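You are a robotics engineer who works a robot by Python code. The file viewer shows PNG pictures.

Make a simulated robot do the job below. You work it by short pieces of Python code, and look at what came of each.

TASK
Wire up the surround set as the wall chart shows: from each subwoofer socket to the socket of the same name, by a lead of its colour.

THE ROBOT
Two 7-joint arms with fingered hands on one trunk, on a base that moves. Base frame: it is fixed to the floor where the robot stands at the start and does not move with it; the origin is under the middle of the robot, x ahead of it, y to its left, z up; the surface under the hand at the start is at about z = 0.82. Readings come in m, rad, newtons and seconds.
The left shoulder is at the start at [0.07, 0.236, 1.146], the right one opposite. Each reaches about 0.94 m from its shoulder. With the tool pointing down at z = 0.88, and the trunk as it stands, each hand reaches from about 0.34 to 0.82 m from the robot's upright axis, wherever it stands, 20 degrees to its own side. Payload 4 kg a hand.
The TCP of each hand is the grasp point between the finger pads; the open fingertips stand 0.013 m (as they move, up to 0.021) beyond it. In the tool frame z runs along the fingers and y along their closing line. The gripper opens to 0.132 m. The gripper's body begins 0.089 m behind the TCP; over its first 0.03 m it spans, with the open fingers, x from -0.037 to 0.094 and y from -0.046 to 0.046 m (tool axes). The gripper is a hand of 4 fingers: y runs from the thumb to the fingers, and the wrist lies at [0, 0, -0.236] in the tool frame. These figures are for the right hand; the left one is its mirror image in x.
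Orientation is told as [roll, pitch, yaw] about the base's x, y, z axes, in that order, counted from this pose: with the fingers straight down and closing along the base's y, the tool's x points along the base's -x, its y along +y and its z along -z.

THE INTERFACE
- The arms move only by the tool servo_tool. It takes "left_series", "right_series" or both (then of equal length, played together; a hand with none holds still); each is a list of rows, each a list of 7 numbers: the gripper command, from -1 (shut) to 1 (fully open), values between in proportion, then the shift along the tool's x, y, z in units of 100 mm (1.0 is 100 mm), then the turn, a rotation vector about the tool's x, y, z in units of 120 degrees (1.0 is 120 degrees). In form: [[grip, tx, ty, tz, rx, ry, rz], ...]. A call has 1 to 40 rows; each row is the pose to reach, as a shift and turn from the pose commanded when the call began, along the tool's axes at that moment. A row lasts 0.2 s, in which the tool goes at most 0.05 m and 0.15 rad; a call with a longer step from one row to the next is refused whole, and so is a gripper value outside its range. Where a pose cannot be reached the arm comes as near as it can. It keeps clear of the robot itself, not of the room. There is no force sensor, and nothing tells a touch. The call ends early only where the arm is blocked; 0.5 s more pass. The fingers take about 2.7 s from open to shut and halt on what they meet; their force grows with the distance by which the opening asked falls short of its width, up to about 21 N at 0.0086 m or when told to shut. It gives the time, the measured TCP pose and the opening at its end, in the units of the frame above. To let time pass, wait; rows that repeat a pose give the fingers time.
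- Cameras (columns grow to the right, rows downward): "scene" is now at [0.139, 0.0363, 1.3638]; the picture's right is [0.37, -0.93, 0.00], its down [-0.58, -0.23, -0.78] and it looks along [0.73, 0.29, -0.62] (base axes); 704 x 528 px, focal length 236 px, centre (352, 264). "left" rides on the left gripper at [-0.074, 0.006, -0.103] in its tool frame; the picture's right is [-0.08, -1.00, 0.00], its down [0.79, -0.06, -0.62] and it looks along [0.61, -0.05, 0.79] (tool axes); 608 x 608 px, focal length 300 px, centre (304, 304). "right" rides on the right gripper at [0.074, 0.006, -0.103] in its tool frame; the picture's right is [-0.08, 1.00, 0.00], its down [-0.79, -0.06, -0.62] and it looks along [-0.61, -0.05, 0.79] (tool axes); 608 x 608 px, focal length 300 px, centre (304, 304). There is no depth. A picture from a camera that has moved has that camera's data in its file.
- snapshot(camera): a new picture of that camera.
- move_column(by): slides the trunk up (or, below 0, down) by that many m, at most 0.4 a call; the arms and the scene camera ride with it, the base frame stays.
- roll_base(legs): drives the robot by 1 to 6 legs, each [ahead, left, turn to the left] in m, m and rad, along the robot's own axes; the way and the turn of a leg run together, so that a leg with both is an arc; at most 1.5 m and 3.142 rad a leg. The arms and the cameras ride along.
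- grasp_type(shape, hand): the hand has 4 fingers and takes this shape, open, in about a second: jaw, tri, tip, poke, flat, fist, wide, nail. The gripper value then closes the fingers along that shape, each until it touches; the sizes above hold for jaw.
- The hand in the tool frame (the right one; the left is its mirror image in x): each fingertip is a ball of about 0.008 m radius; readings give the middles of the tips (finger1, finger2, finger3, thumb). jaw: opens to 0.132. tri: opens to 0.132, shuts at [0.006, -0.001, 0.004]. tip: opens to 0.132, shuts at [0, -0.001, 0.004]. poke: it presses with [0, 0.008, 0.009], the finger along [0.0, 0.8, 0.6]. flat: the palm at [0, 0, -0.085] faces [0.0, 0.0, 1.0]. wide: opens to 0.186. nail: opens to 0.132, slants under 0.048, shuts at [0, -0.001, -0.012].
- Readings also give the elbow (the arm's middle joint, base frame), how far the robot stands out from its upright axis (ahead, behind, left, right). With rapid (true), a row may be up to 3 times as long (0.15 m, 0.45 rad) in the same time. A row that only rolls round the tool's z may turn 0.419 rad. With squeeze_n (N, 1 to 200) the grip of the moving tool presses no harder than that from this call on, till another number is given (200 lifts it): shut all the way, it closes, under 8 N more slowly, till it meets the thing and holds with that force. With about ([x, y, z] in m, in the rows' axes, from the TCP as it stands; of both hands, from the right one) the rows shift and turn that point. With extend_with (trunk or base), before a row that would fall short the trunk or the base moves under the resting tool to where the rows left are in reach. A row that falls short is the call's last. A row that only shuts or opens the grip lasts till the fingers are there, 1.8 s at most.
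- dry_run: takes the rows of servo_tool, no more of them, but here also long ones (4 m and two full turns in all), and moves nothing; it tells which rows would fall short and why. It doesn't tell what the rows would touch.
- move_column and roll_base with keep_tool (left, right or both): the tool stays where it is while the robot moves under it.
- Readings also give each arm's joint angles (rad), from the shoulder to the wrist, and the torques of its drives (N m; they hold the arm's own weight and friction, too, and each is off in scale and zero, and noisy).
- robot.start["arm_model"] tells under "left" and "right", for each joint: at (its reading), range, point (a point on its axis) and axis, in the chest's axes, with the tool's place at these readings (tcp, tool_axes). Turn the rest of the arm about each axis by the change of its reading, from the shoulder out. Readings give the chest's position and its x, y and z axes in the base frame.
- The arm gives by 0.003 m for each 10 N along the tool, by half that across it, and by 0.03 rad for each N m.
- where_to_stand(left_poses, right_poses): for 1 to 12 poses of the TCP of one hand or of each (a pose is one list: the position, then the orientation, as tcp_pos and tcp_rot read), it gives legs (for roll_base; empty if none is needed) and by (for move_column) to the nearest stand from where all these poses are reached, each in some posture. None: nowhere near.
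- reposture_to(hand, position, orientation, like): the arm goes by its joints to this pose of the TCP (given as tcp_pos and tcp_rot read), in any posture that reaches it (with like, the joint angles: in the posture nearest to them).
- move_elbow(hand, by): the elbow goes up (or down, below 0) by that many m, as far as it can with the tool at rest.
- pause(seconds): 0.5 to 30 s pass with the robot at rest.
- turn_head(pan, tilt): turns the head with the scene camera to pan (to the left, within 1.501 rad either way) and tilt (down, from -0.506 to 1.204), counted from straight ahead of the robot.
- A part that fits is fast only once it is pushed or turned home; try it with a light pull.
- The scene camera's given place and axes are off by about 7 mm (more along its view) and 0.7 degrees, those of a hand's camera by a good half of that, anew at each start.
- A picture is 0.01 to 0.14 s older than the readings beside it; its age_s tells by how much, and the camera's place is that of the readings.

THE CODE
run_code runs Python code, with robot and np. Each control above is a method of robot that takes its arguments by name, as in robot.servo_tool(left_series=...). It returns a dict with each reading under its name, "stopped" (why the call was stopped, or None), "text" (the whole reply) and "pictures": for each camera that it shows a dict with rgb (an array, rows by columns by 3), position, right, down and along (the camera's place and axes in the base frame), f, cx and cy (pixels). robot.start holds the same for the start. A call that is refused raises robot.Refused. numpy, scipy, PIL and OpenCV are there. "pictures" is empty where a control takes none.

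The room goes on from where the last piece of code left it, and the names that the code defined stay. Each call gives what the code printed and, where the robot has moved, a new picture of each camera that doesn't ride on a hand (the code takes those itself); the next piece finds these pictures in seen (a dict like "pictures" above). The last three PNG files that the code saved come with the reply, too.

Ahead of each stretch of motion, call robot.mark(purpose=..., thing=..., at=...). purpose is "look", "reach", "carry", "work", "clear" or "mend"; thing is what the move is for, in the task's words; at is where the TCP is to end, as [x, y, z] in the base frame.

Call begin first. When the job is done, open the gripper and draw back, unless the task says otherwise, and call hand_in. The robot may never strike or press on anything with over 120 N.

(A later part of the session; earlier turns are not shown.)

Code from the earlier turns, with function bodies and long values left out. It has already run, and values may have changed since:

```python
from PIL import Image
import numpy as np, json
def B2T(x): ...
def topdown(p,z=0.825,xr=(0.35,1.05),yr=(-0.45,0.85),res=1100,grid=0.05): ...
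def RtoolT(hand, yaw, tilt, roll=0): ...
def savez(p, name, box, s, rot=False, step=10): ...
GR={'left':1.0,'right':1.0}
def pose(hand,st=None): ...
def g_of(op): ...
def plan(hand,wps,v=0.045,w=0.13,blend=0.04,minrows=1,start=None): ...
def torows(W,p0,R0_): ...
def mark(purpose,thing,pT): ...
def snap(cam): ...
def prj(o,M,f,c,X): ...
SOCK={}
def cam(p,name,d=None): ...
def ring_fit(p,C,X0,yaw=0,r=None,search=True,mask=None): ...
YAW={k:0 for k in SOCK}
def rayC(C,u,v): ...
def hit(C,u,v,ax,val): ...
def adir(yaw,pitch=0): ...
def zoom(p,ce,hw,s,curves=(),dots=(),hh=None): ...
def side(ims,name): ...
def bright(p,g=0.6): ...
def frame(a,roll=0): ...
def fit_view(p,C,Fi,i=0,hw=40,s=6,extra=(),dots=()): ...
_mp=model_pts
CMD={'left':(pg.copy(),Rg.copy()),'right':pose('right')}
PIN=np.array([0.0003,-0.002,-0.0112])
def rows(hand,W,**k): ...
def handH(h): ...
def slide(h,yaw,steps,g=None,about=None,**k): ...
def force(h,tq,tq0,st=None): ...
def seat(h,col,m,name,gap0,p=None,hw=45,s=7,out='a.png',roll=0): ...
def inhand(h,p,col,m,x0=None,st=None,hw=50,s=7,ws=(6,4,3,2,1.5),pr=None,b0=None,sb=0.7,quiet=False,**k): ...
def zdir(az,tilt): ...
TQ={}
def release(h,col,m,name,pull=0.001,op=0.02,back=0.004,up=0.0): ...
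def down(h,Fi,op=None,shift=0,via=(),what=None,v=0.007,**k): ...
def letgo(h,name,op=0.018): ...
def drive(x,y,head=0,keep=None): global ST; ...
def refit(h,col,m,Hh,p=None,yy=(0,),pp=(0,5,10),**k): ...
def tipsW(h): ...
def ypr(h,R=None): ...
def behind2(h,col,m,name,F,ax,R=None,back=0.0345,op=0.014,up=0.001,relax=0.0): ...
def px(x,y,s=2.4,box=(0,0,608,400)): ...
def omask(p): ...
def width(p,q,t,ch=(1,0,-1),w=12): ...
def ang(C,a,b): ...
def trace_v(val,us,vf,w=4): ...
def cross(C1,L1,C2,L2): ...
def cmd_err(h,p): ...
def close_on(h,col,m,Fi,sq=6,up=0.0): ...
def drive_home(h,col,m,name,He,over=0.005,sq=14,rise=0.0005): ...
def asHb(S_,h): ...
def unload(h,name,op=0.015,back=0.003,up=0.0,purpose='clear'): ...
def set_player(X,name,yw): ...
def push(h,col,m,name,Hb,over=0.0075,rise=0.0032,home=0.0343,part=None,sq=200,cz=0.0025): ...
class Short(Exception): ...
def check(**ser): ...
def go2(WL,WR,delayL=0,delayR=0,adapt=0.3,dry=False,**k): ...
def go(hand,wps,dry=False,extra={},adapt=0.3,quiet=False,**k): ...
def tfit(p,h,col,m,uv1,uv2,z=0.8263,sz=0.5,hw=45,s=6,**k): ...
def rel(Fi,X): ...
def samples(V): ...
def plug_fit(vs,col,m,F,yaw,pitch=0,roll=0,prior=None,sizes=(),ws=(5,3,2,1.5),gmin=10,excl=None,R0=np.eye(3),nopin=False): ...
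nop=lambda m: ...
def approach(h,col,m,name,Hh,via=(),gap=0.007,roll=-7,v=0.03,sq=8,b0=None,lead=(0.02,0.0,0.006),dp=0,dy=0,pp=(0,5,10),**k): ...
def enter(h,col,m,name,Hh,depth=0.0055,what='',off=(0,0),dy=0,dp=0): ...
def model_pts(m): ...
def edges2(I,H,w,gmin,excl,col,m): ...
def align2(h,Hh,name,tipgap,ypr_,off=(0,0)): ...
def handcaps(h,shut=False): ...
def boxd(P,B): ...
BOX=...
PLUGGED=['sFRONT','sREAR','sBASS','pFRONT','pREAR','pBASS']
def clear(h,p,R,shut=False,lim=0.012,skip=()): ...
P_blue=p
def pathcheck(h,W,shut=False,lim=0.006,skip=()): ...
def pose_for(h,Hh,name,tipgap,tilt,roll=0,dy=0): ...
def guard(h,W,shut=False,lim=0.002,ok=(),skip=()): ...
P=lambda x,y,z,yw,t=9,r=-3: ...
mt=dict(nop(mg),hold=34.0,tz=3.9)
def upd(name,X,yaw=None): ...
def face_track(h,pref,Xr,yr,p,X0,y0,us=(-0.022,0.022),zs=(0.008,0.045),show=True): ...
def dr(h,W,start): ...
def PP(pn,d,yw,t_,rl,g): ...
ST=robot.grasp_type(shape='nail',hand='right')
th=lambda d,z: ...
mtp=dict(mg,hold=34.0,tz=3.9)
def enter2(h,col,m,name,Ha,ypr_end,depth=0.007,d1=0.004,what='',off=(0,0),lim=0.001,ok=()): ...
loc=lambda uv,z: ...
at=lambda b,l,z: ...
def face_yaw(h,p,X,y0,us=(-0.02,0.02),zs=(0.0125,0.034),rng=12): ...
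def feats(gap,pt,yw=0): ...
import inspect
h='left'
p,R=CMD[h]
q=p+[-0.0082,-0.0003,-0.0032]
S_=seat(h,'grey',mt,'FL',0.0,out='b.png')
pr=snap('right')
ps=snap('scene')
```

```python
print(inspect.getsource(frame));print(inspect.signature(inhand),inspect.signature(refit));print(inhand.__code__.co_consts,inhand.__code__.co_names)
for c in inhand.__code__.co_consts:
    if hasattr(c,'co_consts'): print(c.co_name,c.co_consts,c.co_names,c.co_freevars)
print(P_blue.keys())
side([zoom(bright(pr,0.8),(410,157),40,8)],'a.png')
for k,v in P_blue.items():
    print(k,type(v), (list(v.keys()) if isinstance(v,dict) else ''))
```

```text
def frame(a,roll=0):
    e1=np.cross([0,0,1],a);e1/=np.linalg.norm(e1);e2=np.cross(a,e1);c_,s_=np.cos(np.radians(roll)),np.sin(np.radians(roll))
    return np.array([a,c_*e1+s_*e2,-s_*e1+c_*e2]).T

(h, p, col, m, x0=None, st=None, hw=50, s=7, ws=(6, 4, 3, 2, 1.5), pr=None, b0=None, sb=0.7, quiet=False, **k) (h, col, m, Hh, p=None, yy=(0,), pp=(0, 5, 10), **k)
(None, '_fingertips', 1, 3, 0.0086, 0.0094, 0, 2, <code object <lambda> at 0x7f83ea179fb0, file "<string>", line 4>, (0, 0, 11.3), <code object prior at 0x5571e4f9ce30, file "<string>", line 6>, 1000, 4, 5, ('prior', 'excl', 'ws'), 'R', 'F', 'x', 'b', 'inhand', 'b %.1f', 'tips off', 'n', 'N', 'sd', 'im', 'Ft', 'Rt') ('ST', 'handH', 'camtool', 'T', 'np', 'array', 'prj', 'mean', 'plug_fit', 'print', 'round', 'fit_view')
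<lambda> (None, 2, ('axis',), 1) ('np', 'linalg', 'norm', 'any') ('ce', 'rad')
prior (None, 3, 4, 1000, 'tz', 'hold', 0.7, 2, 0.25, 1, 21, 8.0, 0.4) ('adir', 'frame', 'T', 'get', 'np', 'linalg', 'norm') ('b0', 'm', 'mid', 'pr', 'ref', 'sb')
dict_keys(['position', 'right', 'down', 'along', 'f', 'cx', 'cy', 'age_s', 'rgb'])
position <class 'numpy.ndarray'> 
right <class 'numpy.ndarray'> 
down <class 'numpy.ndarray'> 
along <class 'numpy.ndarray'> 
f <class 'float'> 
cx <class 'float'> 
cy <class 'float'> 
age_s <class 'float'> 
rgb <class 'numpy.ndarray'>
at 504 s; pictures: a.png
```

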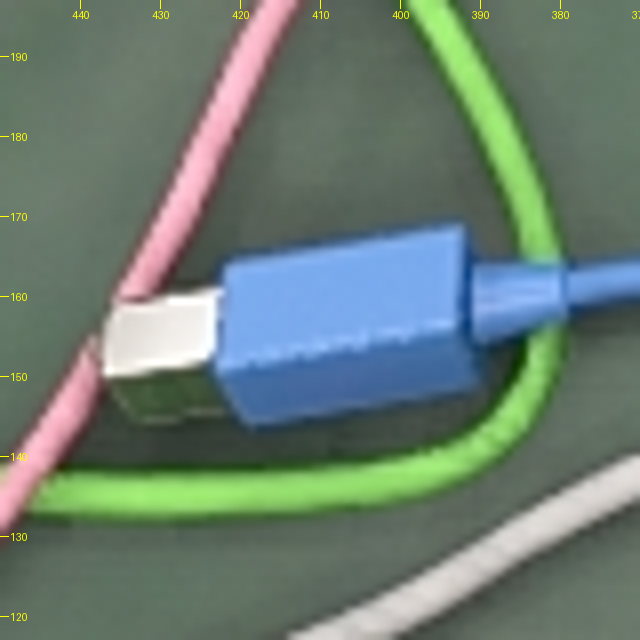

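```python
mb=dict(w=0.016,h=0.011,wp=0.012,hp=0.007,L=0.026,Lp=0.012,r1=0.004,r2=0.0029,L2=0.01,b=0.0005,rp=0.003)
C=cam(pr,'right');A=hit(C,422,155,2,0.828);B=hit(C,391,159,2,0.828);yw=np.degrees(np.arctan2(*(A-B)[[1,0]]));print(A,B,yw)
Cb=cam(P_blue,'right');print(Cb[0],prj(*Cb,A))
def pr_tab(x): 
    w,hh=x[6],x[7];r=np.radians(x[5]);return [(x[2]-820-(abs(np.sin(r))*w+abs(np.cos(r))*hh)/2)/0.5,x[4]/2,(x[5]-90)/3]
Fi=plug_fit([(pr,C)],'blue',mb,A,yw,roll=90,prior=pr_tab,sizes=('w','h','L','r1','r2'),ws=(5,4,3,2,1.5));print(Fi['x'].round(1),Fi['n'],Fi['N'],Fi['sd'].round(1))
side([fit_view(pr,C,Fi,0,40,8),Image.fromarray(bright(P_blue,0.8)['rgb']).rotate(180)],'a.png')
```

```text
[0.6926 0.3097 0.828 ] [0.6976 0.2829 0.828 ] 100.5943826670488
[0.7568 0.4689 0.9195] [[-62.5136 290.509 ]]
[691.8 308.2 827.5 103.1   0.4  90.4  15.   11.4  25.2   4.6   2. ] 87 99 [0.2 0.2 0.3 0.5 0.8 1.1 0.5 0.3 0.3 0.3 0.2]
at 504 s; pictures: a.png
```

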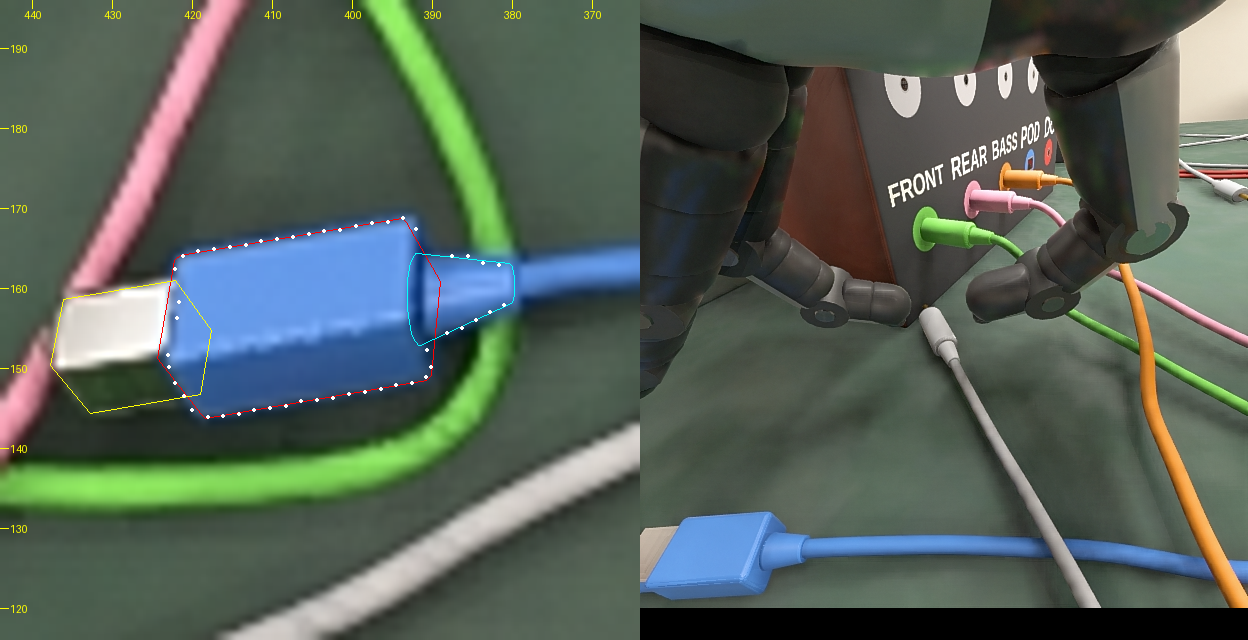

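```python
Rp_=RtoolT('right',3,28,5);POD_T=np.array([0.931,0.051,0.884]);pre=POD_T-Rp_[:,2]*0.16
print(pre,Rp_[:,2])
h='left';pn=CMD[h][0]+CMD[h][1]@PIN
WL=plan('left',[PP(pn,(-20,0,55),0,14,-4,None),(np.array([0.66,0.62,1.0]),RtoolT('left',50,14,-4),None)],start=CMD['left'])
guard('left',WL,False,lim=0.002)
WR=plan('right',[(np.array([0.76,0.07,1.04]),RtoolT('right',5,22,5),g_of(0.088)),(pre,Rp_,g_of(0.088))],start=CMD['right'])
go2(WL,WR,dry=True)
mark('reach','volume pod',pre)
ST=robot.grasp_type(shape='jaw',hand='right');GR['right']=1.0
WR=plan('right',[(np.array([0.76,0.07,1.04]),RtoolT('right',5,22,5),g_of(0.088)),(pre,Rp_,g_of(0.088))],start=CMD['right'])
go2(WL,WR)
pr=snap('right');Image.fromarray(bright(pr,0.7)['rgb']).rotate(180).resize((1216,1216),Image.BICUBIC).save('a.png');print(ST['right_fingertips'])
```

```text
[0.8566 0.0348 1.0247] [ 0.4648  0.1014 -0.8796]
11 rows ok
left t 508.1 p [0.659  0.6198 1.0011] open 0.0153 q [ 2.32  0.48 -2.14  1.82 -1.31  0.33  2.1 ] elb [0.41 0.8  1.35] stopped None
  err [-1.  -0.2  1.1] [-0.01 -0.21 -0.09] tq [18.26 -2.49  7.28 -5.04 -0.11 -0.16  0.  ]
right t 508.1 p [0.857  0.0358 1.0268] open 0.0882 q [ 2.12  0.66 -2.2   1.05 -1.01  0.42  0.47] elb [ 0.42 -0.01  1.29] stopped None
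  err [0.3 1.  2.1] [-0.04  0.15  0.42] tq [22.07 -4.01  6.97 -5.88  0.69 -0.17  0.08]
[[0.0233, 0.0517, 0.0054], [-0.0001, 0.0527, 0.0052], [-0.0228, 0.0518, 0.0055], [0.0004, -0.0544, 0.0034]]
at 508 s; pictures: scene, a.png
```

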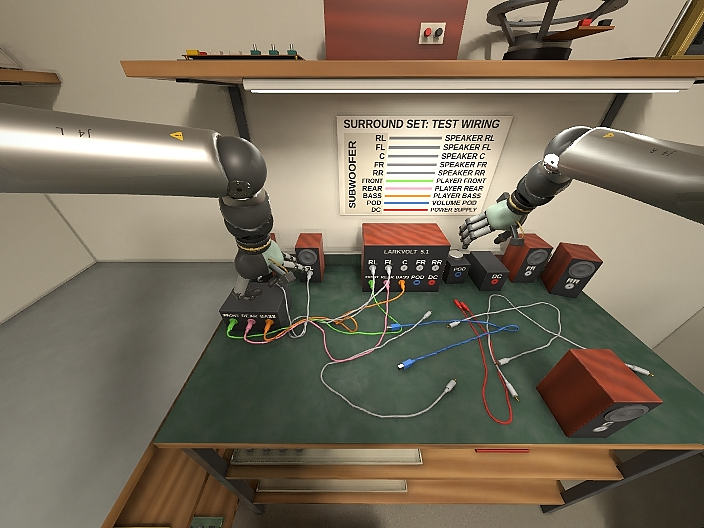

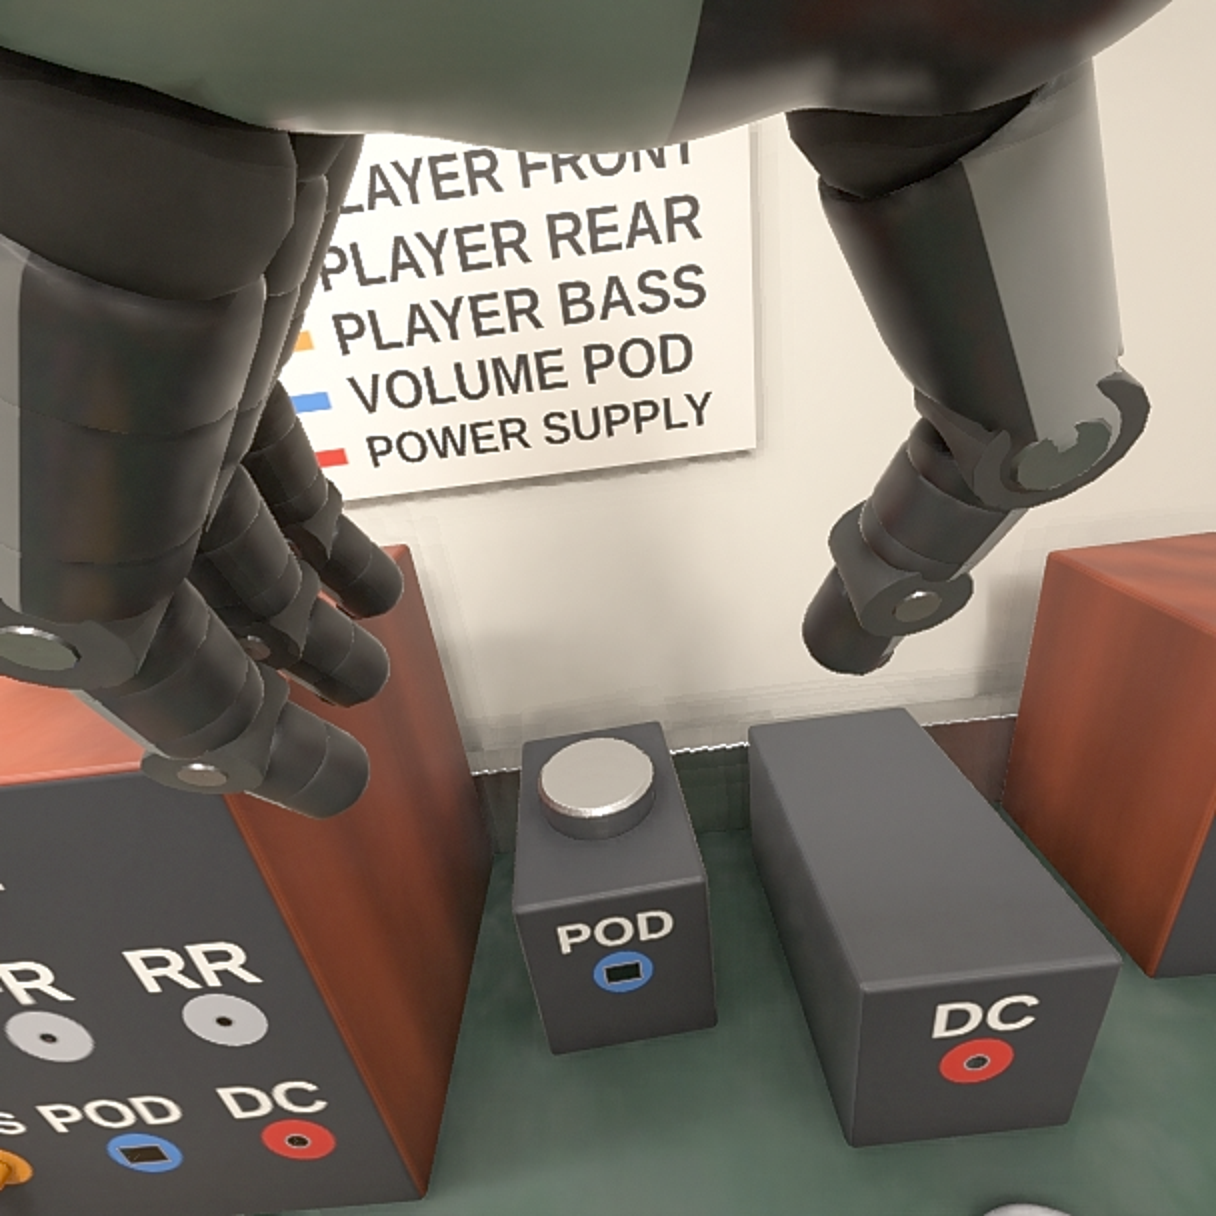

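```python
C=cam(pr,'right');U=lambda X,Y:(608-X/2,608-Y/2)
for n_,q,z in [('tFL',(515,910),0.906),('tFR',(706,876),0.906),('tBL',(523,744),0.906),('tBR',(661,722),0.906),('bFL',(552,1053),0.82),('bFR',(717,1025),0.82),('psu tFL',(861,985),0.906),('psu tFR',(1119,958),0.906),('psu tBL',(749,728),0.906),('psu tBR',(905,709),0.906),('psu bFL',(850,1146),0.82),('psu bFR',(1070,1124),0.82),('sub b',(425,1197),0.82),('sub bb',(495,853),0.82),('knob',(596,777),0.918),('kl',(540,790),0.918),('kr',(653,768),0.918)]:
    print(n_,hit(C,*U(*q),2,z))
pw,Rw=pose('right')
def intool(q,x):
    o,d=rayC(C,*U(*q));o=Rw.T@(o-pw);d=Rw.T@d;return o+d*(x-o[0])/d[0]
print(intool((35,655),0.034),intool((203,773),0.032),intool((1060,463),0.011),intool((917,603),0.009))
G=ring_fit(pr,C,SOCK['POD'],3);print(G['X'],G['share']);G=ring_fit(pr,C,SOCK['DC'],3);print(G['X'],G['share'])
side([zoom(bright(pr,0.8),U(623,972),25,12),zoom(bright(pr,0.8),U(143,1153),25,12)],'a.png');P_pod0=pr
```

```text
tFL [0.893 0.082 0.906]
tFR [0.8993 0.0148 0.906 ]
tBL [0.9876 0.0904 0.906 ]
tBR [0.9932 0.022  0.906 ]
bFL [0.8951 0.0833 0.82  ]
bFR [0.9002 0.015  0.82  ]
psu tFL [ 0.8568 -0.0226  0.906 ]
psu tFR [ 0.8578 -0.0948  0.906 ]
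psu tBL [ 0.9808 -0.0187  0.906 ]
psu tBR [ 0.9823 -0.0922  0.906 ]
psu bFL [ 0.8571 -0.0231  0.82  ]
psu bFR [ 0.8583 -0.0978  0.82  ]
sub b [0.8525 0.1246 0.82  ]
sub bb [1.0047 0.1247 0.82  ]
knob [0.9432 0.0524 0.918 ]
kl [0.9389 0.0754 0.918 ]
kr [0.945  0.0287 0.918 ]
[ 0.034   0.0605 -0.0493] [ 0.032   0.0622 -0.015 ] [ 0.011  -0.0624 -0.0477] [ 0.009  -0.0566 -0.015 ]
[0.8947 0.0487 0.8661] 1.0
[ 0.8549 -0.0585  0.8679] 0.875
at 508 s; pictures: a.png
```

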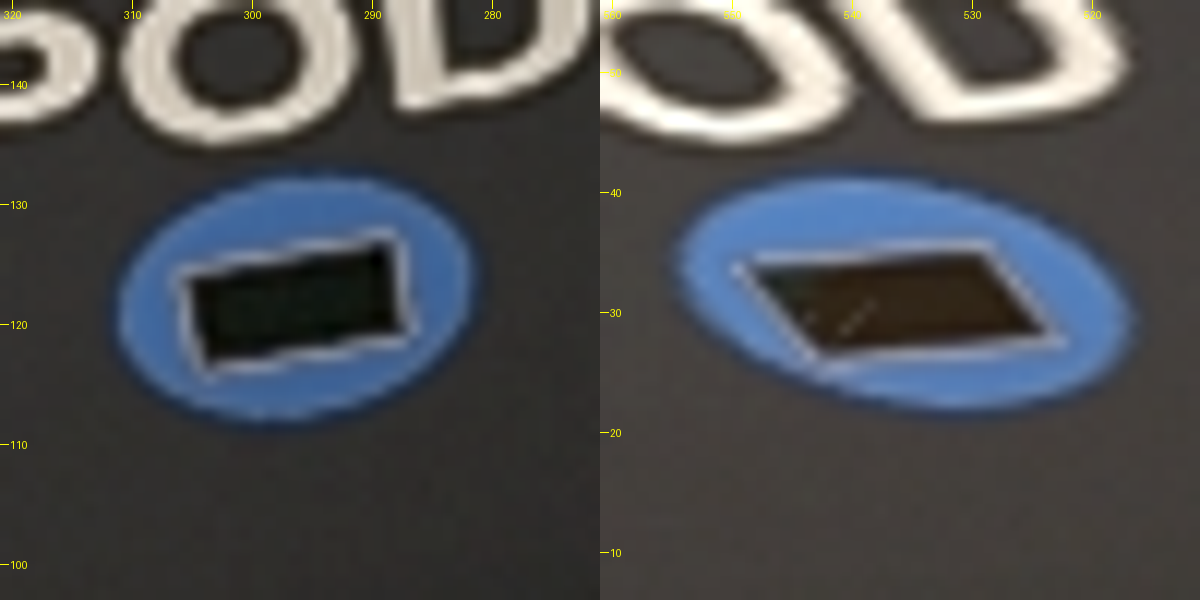

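```python
BOX['sub']=((0.851,0.2525),0,0.155,0.258,1.005);BOX['PODb']=((0.8968,0.0488),4.8,0.095,0.069,0.906);BOX['DCb']=((0.8573,-0.0595),1.3,0.125,0.074,0.906)
def jawcaps(h,o):
    s=1 if h=='right' else -1;D=0.044-o/2;ch={}
    for nm,x in (('front',0.023),('f2',0),('rear',-0.023)):
        ch[nm]=[((x,0.052-D,-0.0053),.008),((x,0.0622-0.85*D,0.015),.010),((x,0.0605-0.3*D,0.0493),.012),((x,0.032,0.102),.0125)]
    ch['thumb']=[((0,-0.0544+D,-0.0034),.0085),((0,-0.0566+0.8*D,0.015),.0105),((0,-0.0624+0.3*D,0.0477),.013),((0,-0.04,0.085),.016)]
    for i,(x,y) in enumerate([(0.014,0.022),(0.014,-0.022),(-0.014,0.022),(-0.014,-0.022)]): ch['palm%d'%i]=[((x,y,0.105),.024),((x*.6,y*.6,0.17),.026),((0,0,0.236),.04)]
    ch['cam']=[((-0.078,0.006,0.108),.018),((-0.045,0.006,0.16),.012)];out={}
    for k,L in ch.items():
        P=[];r=[]
        for (a,ra),(b,rb) in zip(L[:-1],L[1:]):
            for t in np.linspace(0,1,7): P.append((np.array(a)*(1-t)+np.array(b)*t)*[1,s,1]);r.append(ra*(1-t)+rb*t)
        out[k]=(np.array(P),np.array(r))
    return out
def jclear(h,p,R,o,lim=0.008):
    Rh=R@handH(h);out={}
    for k,(P,r) in jawcaps(h,o).items():
        W=p+P@Rh.T
        for b,B in BOX.items():
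            d=(boxd(W,B)-r).min()
            if d<lim: out[k+'-'+b]=round(d*1000,1)
    return out
res=[]
for rl in (3,5,7,9,11):
  for o in (0.076,0.079,0.082):
    for z in (0.882,0.886):
      for dy in (-0.002,-0.001,0,0.001,0.002):
        R=RtoolT('right',4.8,28,rl);p=np.array([0.934,0.0519+dy,z]);c=jclear('right',p,R,o,0.02)
        ft=(p+R@handH('right')@jawcaps('right',o)['front'][0][0])[2]
        if ft<0.899: res.append((min(c.values()),rl,o,z,dy,round(ft,4),{k:v for k,v in c.items() if v<6}))
for r_ in sorted(res,key=lambda r:-r[0])[:6]: print(r_)
print(tfit(pr0:=snap('left'),'left','grey',mtp,(0,0),(1,1)) if False else '')
```

```text
(np.float64(3.3), 3, 0.076, 0.886, 0.001, np.float64(0.8945), {'front-sub': np.float64(3.3), 'front-PODb': np.float64(4.1), 'f2-sub': np.float64(4.4), 'f2-PODb': np.float64(4.7), 'rear-sub': np.float64(5.5), 'rear-PODb': np.float64(5.2), 'thumb-PODb': np.float64(4.2), 'thumb-DCb': np.float64(4.2)})
(np.float64(3.1), 3, 0.076, 0.886, 0, np.float64(0.8945), {'front-sub': np.float64(4.3), 'front-PODb': np.float64(3.1), 'f2-sub': np.float64(5.4), 'f2-PODb': np.float64(3.7), 'rear-PODb': np.float64(4.2), 'thumb-PODb': np.float64(5.2), 'thumb-DCb': np.float64(3.3)})
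(np.float64(3.0), 5, 0.076, 0.886, 0.002, np.float64(0.8961), {'front-sub': np.float64(3.9), 'front-PODb': np.float64(4.8), 'f2-sub': np.float64(4.7), 'f2-PODb': np.float64(5.7), 'rear-sub': np.float64(5.4), 'thumb-PODb': np.float64(3.0), 'thumb-DCb': np.float64(3.1)})
(np.float64(2.7), 3, 0.079, 0.886, 0.001, np.float64(0.8946), {'front-sub': np.float64(2.7), 'front-PODb': np.float64(5.6), 'f2-sub': np.float64(3.8), 'rear-sub': np.float64(4.9), 'thumb-PODb': np.float64(5.7), 'thumb-DCb': np.float64(3.4)})
(np.float64(2.5), 3, 0.079, 0.886, 0, np.float64(0.8946), {'front-sub': np.float64(3.7), 'front-PODb': np.float64(4.6), 'f2-sub': np.float64(4.8), 'f2-PODb': np.float64(5.2), 'rear-sub': np.float64(5.9), 'rear-PODb': np.float64(5.7), 'thumb-DCb': np.float64(2.5)})
(np.float64(2.5), 5, 0.079, 0.886, 0.002, np.float64(0.8962), {'front-sub': np.float64(2.6), 'f2-sub': np.float64(3.4), 'rear-sub': np.float64(4.2), 'thumb-PODb': np.float64(4.5), 'thumb-DCb': np.float64(2.5)})
at 508 s; pictures: none, as the robot has not moved
```

```python
h='right';Rp_=RtoolT('right',4.8,28,3.5);POD_T=np.array([0.934,0.0527,0.886]);ap=adir(4.8)
mid_=POD_T-ap*0.022+[0,0,0.042]
W=plan(h,[(POD_T-ap*0.05+[0,-0.002,0.09],Rp_,g_of(0.077)),(mid_,Rp_,g_of(0.077))],start=CMD[h],v=0.025)
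for w in W: print(w[0].round(3),jclear(h,w[0],w[1],0.08,0.006))
mark('reach','volume pod',POD_T)
go(h,[(POD_T-ap*0.05+[0,-0.002,0.09],Rp_,g_of(0.077)),(mid_,Rp_,g_of(0.077))],v=0.025,adapt=0)
pr=snap('right');C=cam(pr,h);G=ring_fit(pr,C,SOCK['POD'],4.8);print(G['X'],G['share'],cmd_err(h,pr)*1000,ST['right_fingertips'])
Image.fromarray(bright(pr,0.7)['rgb']).rotate(180).resize((1216,1216),Image.BICUBIC).save('a.png')
```

```text
[0.861 0.037 1.018] {}
[0.869 0.04  1.003] {}
[0.88  0.044 0.984] {}
[0.89  0.047 0.966] {}
[0.901 0.049 0.947] {}
[0.908 0.05  0.934] {'front-sub': np.float64(5.1)}
[0.912 0.051 0.928] {'front-sub': np.float64(4.5), 'f2-sub': np.float64(5.6)}
right t 510.7 p [0.912  0.0521 0.9264] open 0.0774 q [ 1.84  0.5  -2.16  0.74 -0.88  0.43  0.39] elb [0.47 0.04 1.22] stopped None
  err [-0.1  1.3 -1.6] [0.19 0.16 0.12] tq [25.77 -0.48  5.57 -5.37  0.63 -0.21  0.08]
[0.8948 0.047  0.8652] 1.0 [0.8058 0.7935 1.3062] [[0.0229, 0.0468, 0.0051], [0.0006, 0.0466, 0.0058], [-0.0231, 0.047, 0.0049], [0.0004, -0.0478, 0.0028]]
at 511 s; pictures: scene, a.png
```

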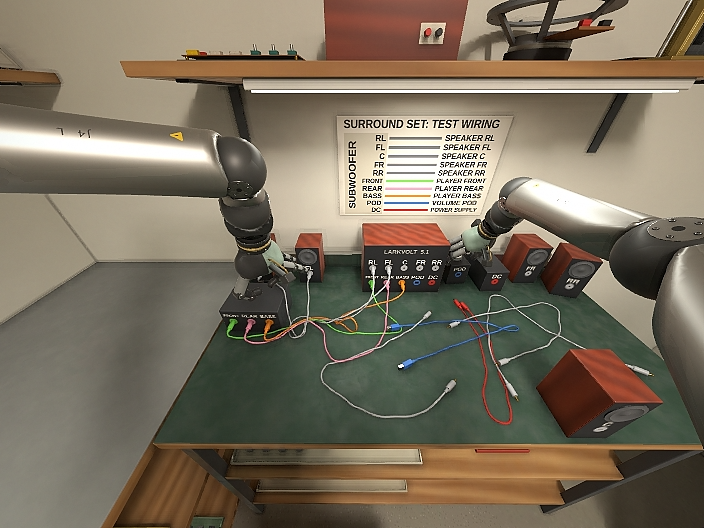

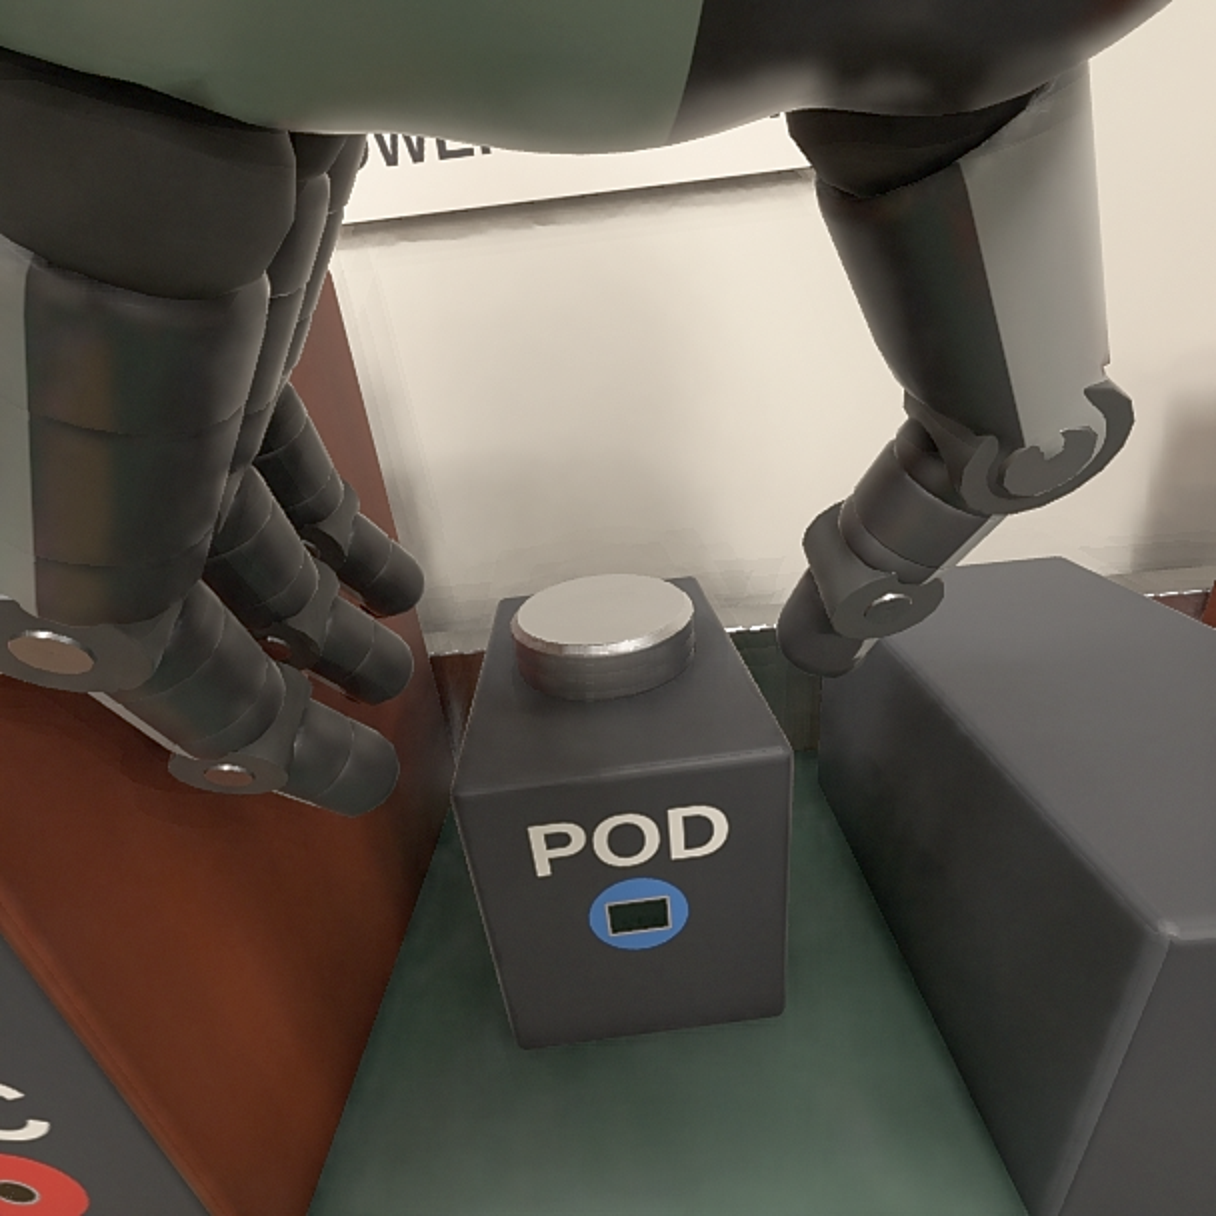

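```python
h='right';POD_T=np.array([0.934,0.0518,0.8865])
go(h,[(POD_T,Rp_,None)],v=0.015,adapt=0,quiet=True)
p,R=CMD[h];rows(h,[(p,R,g_of(0.055)),(p,R,g_of(0.055))],squeeze_n=16)
pr=snap('right');C=cam(pr,h);G=ring_fit(pr,C,SOCK['POD'],4.8);print(G['X'],G['share'],cmd_err(h,pr)*1000,tipsW(h))
Image.fromarray(bright(pr,0.7)['rgb']).rotate(180).resize((912,912),Image.BICUBIC).save('a.png');P_pod1=pr;POD_X1=G['X']
ps=snap('scene');Cs=cam(ps,'scene');savez(ps,'b.png',(400,280,480,340),12)
```

```text
err [ 1.   0.7 -1.4] [0.19 0.16 0.12] tq [26.76  0.47  3.38 -6.2   0.59 -0.17  0.05]
t 514.1 err [ 1.1  0.3 -1.7] [0.19 0.16 0.12] open 0.0642 [ 0.0006  0.0396  0.0042  0.0003 -0.0435  0.003 ] tq [26.6  -0.71  4.08 -5.31  0.68  0.2   0.13]
[0.8954 0.049  0.8669] 1.0 [-0.4357 -1.1064  0.2145] [[0.9127 0.0893 0.8716]
 [0.9331 0.0918 0.8834]
 [0.9544 0.0934 0.8939]
 [0.9399 0.0091 0.8792]]
at 514 s; pictures: scene, a.png, b.png
```

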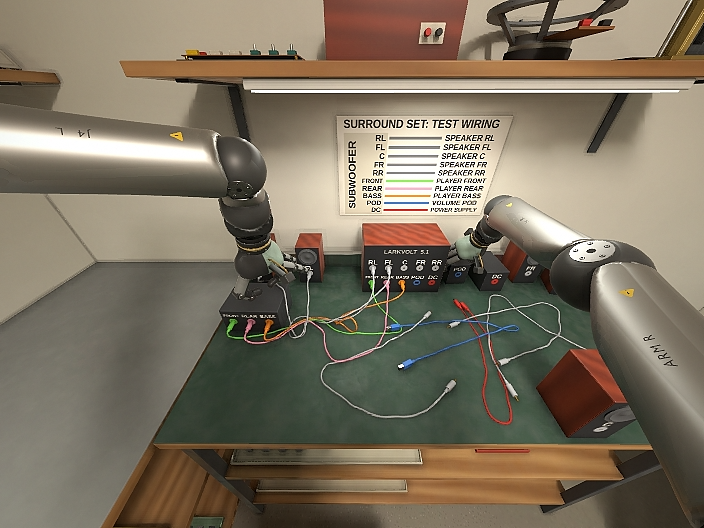

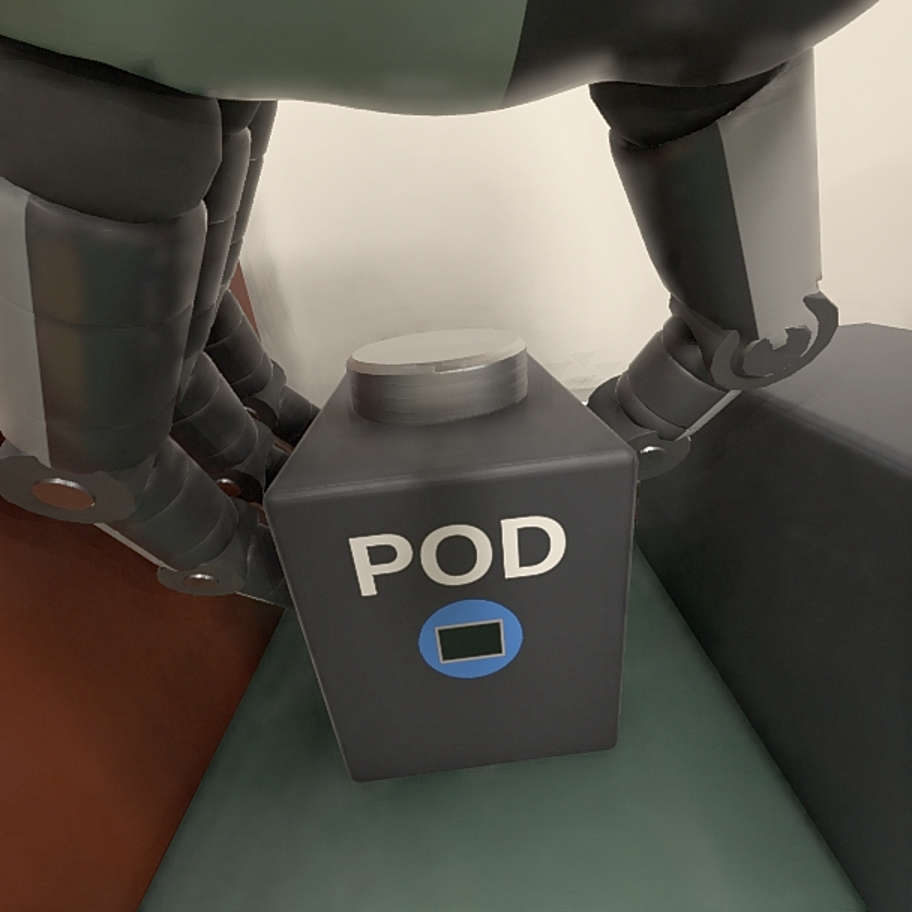

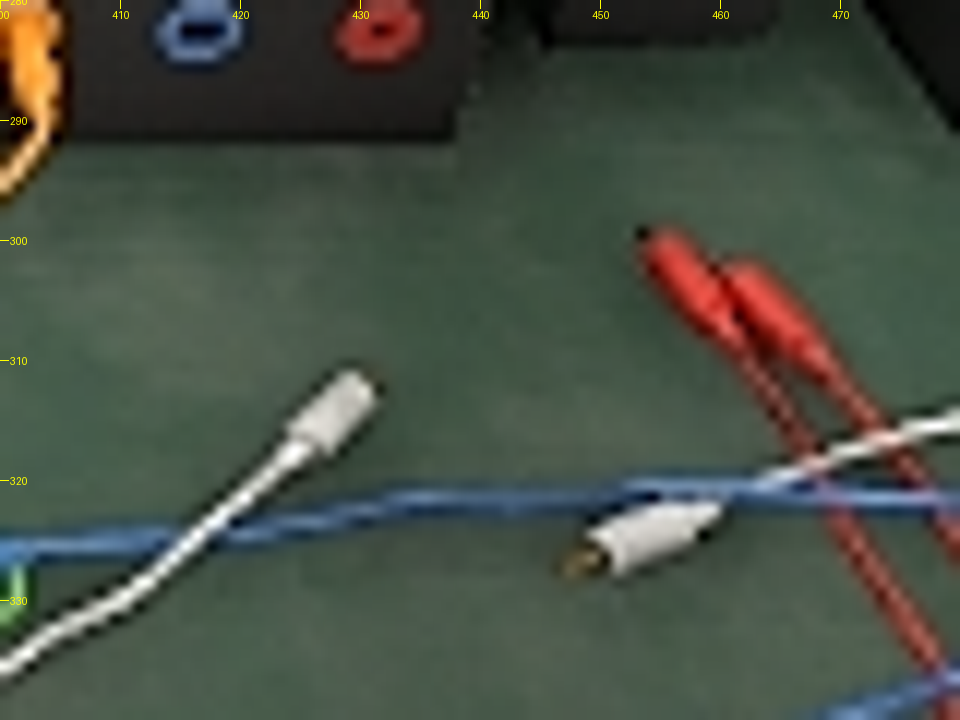

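```python
h='right'
print(hit(Cs,437.8,291.7,2,0.82),hit(Cs,430.2,311.8,2,0.826),hit(Cs,424,317.7,2,0.826),hit(Cs,454.5,299.8,2,0.826))
Rq=RtoolT('right',0,28,3.5);p,R=CMD[h]
POD_W=np.array([0.7905,0.139,0.8865])
wps=[(p+[-0.004,0,0.02],R,None),(np.array([0.79,0.042,0.909]),RtoolT('right',2,28,3.5),None),(np.array([0.778,0.135,0.909]),Rq,None),(POD_W+[-0.006,0,0.016],Rq,None)]
W=plan(h,wps,start=CMD[h],v=0.035,blend=0.02)
sv=BOX.pop('PODb')
for w in W:
    Q=w[1]@Rp_.T;cs=np.array([w[0]+Q@(np.r_[np.array(sv[0])+frame(adir(4.8))[:2,:2]@[a_,b_],0.83]-POD_T) for a_ in np.linspace(0,0.095,6) for b_ in (-0.0345,0.0345)])
    print(w[0].round(3),jclear(h,w[0],w[1],0.068,0.005),[round(boxd(cs,BOX[k]).min()*1000) for k in ('sub','DCb')])
```

```text
[0.8555 0.1217 0.82  ] [0.7565 0.1756 0.826 ] [0.7325 0.2007 0.826 ] [0.8096 0.0815 0.826 ]
[0.931 0.052 0.9  ] {} [32, 36]
[0.905 0.05  0.907] {} [35, 35]
[0.87  0.048 0.908] {} [38, 35]
[0.835 0.045 0.908] {} [41, 34]
[0.8   0.044 0.909] {} [42, 35]
[0.786 0.074 0.909] {} [16, 64]
[0.781 0.108 0.909] {} [12, 98]
[0.779 0.131 0.908] {} [14, 121]
[0.784 0.139 0.902] {} [9, 128]
at 514 s; pictures: none, as the robot has not moved
```

```python
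h='right';POD_W=np.array([0.7935,0.143,0.8862])
wps=[(p+[-0.004,0,0.02],R,None),(np.array([0.79,0.042,0.909]),RtoolT('right',2,28,3.5),None),(np.array([0.778,0.128,0.909]),Rq,None)]
W=plan(h,wps+[(np.array([0.786,0.13,0.8895]),Rq,None)],start=CMD[h],v=0.035,blend=0.02)
W+=[(np.array([0.789,0.137,0.8888]),Rq,GR[h]),(np.array([0.7915,0.143,0.8885]),Rq,GR[h])]
check(right_series=torows(W,*CMD[h]));mark('carry','volume pod, to the subwoofer as a backstop',POD_W)
rows(h,W)
pr=snap('right');C=cam(pr,h);G=ring_fit(pr,C,np.array([0.753,0.143,0.867]),0);print(G['X'],G['share'],cmd_err(h,pr)*1000,face_yaw(h,pr,G['X'],0))
Image.fromarray(bright(pr,0.7)['rgb']).rotate(180).resize((912,912),Image.BICUBIC).save('a.png')
```

```text
t 517.0 err [-1.7  0.  -1.8] [ 0.1   0.15 -0.17] open 0.0642 [ 0.0006  0.0396  0.0042  0.0003 -0.0435  0.003 ] tq [24.67 -1.69 12.42 -4.49  1.84 -1.05  0.03]
[0.7485 0.1431 0.8693] 0.9861111111111112 [ 2.7603 -0.5693  0.5718] -0.5715110542665879
at 517 s; pictures: scene, a.png
```

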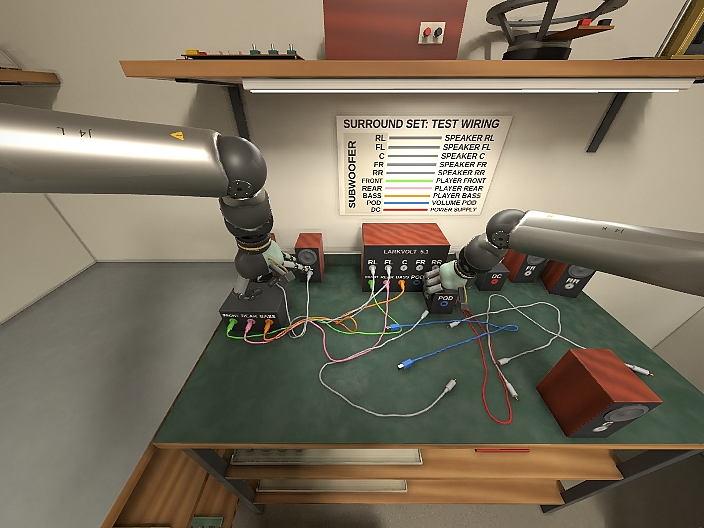

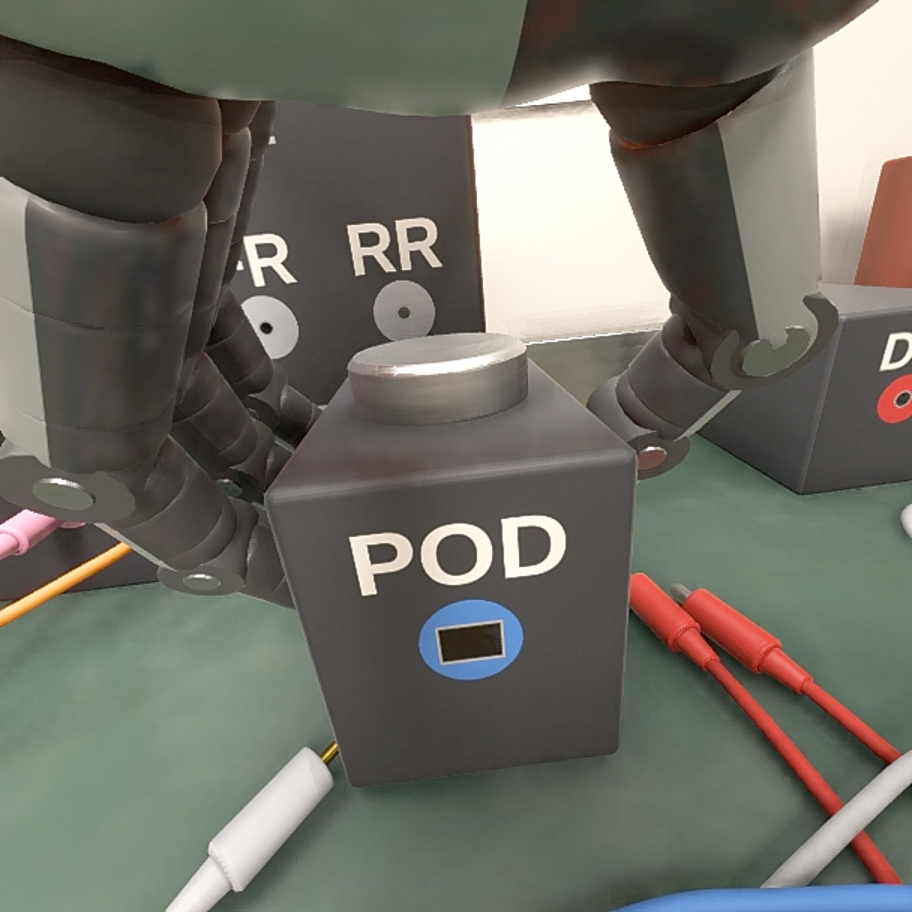

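```python
h='right';tq=np.array(ST[h+'_joint torques'])
slide(h,0,[(4,0,-0.5),(8,0,-1),(8.8,0,-2.4)]);print(force(h,ST[h+'_joint torques'],tq))
pr=snap('right');C=cam(pr,h);G=ring_fit(pr,C,np.array([0.755,0.143,0.867]),0);print(G['X'],G['share'],cmd_err(h,pr)*1000,face_yaw(h,pr,G['X'],0))
POD_WC=CMD[h][0].copy()
```

```text
t 518.0 err [-9.3  0.4 -1. ] [-0.1   0.44  0.18] open 0.0641 [ 0.0006  0.0396  0.0042  0.0003 -0.0435  0.003 ] tq [25.91 -1.95 13.77 -7.28  4.1  -2.85  0.18]
[13.5  0.3 -3.4]
[0.7502 0.1431 0.8661] 1.0 [ 9.9653 -0.9886  0.1399] 0.0859389136184936
at 518 s; pictures: scene
```

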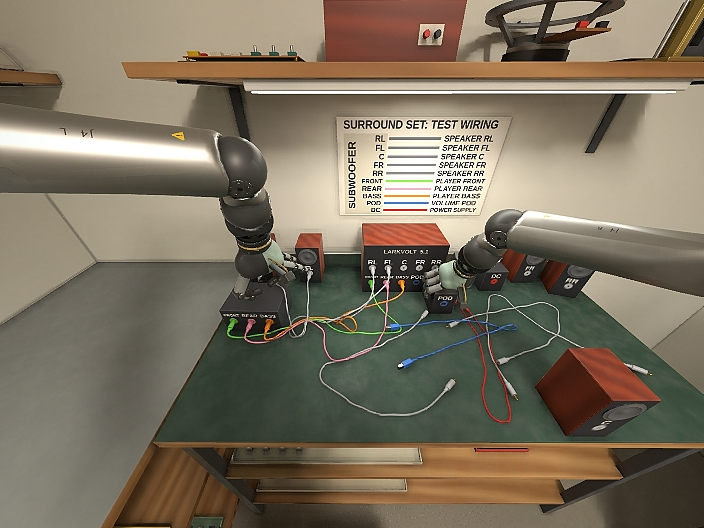

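```python
h='right';p,R=CMD[h];q=p+[-0.0075,0,0.0003];POD_WC=q.copy()
out=np.array([0.735,0.15,1.0])
mark('clear','volume pod',out)
rows(h,[(p+[-0.004,0,0],R,GR[h]),(q,R,GR[h]),(q,R,g_of(0.086))])
go(h,[(q+[-0.015,0,0.055],R,None),(out,R,None)],blend=0.03)
SOCK['POD']=np.array([0.7505,0.1431,0.865]);YAW['POD']=0.;BOX['PODb']=((0.751,0.1431),0,0.1,0.068,0.906);BOX['knob']=((0.777,0.1431),0,0.048,0.048,0.92)
pr=snap('right');C=cam(pr,h);G=ring_fit(pr,C,SOCK['POD'],0);print(G['X'],G['share'])
mark('reach','blue lead',CMD['left'][0]+[0,-0.29,0])
drive(0.09,0.135)
pl=snap('left');Image.fromarray(bright(pl,0.7)['rgb']).rotate(180).resize((1216,1216),Image.BICUBIC).save('a.png');print(pose('left')[0],ypr('left'))
```

```text
t 520.5 err [-0.2  0.1  0.3] [ 0.14 -0.19  0.09] open 0.0829 [ 0.0006  0.0509  0.005  -0.0003 -0.0523  0.003 ] tq [20.6  -1.65  8.91 -3.61  0.49 -0.3   0.06]
right t 521.9 p [0.7366 0.1508 0.9996] open 0.0829 q [ 2.1   0.87 -1.92  1.79 -1.22 -0.01  0.94] elb [ 0.38 -0.06  1.27] stopped None
  err [ 1.6  0.8 -0.4] [ 0.13 -0.31  0.09] tq [18.09 -3.6   9.   -4.44  0.39 -0.33  0.  ]
[0.7498 0.1431 0.8664] 1.0
base [0.0919 0.1268 0.    ] 0.27 None t 524.3
[0.6584 0.3258 1.0003] [49.8 14.1 -4.1]
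at 524 s; pictures: scene, a.png
```

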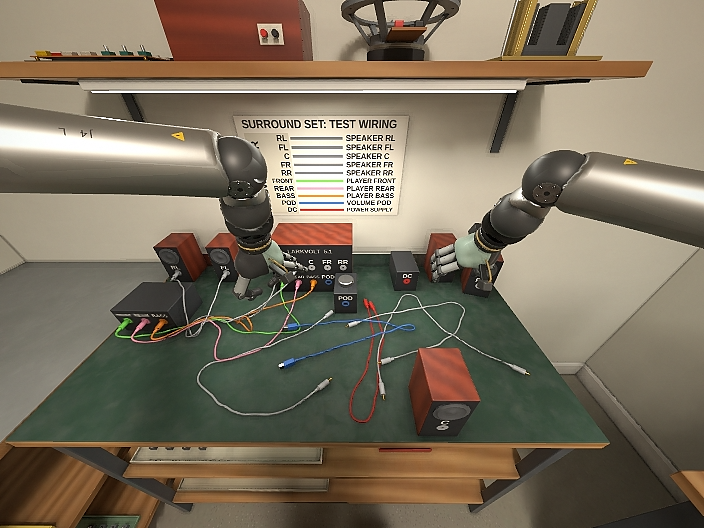

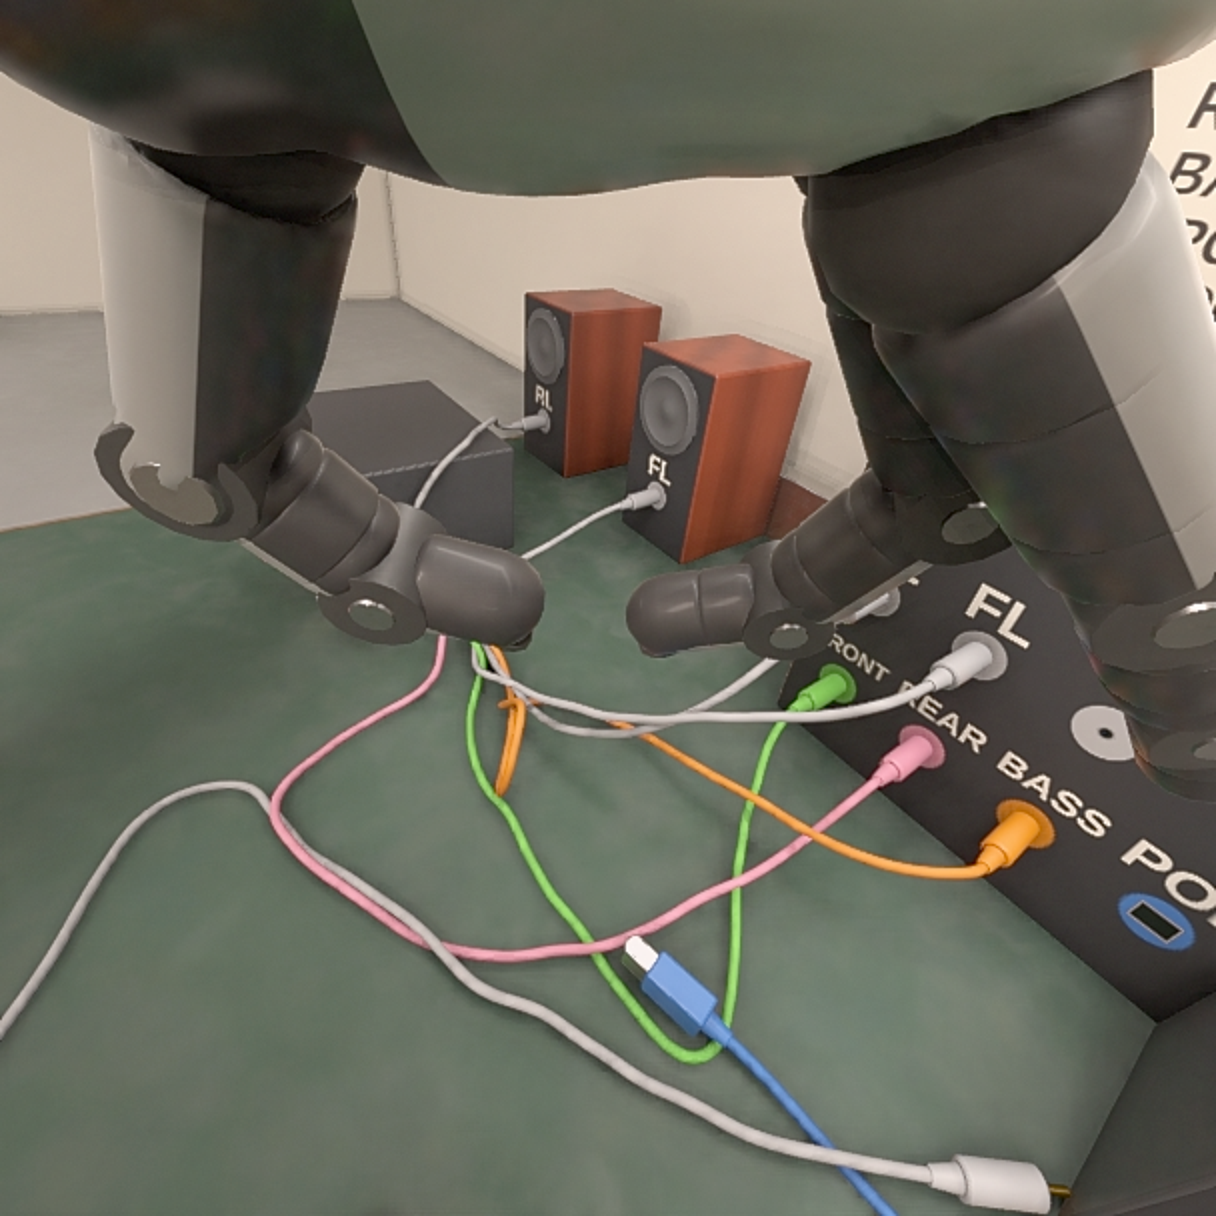

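```python
ps=snap('scene');Cs=cam(ps,'scene');side([savez(ps,'a.png',(265,345,315,385),12),savez(ps,'a.png',(375,310,425,350),12)],'a.png')
print(hit(Cs,282,365,2,0.828),hit(Cs,293,361,2,0.828),hit(Cs,345,307,0,0.7505))
```

```text
[0.5747 0.2978 0.828 ] [0.5856 0.2727 0.828 ] [0.7505 0.1457 0.8512]
at 524 s; pictures: a.png
```

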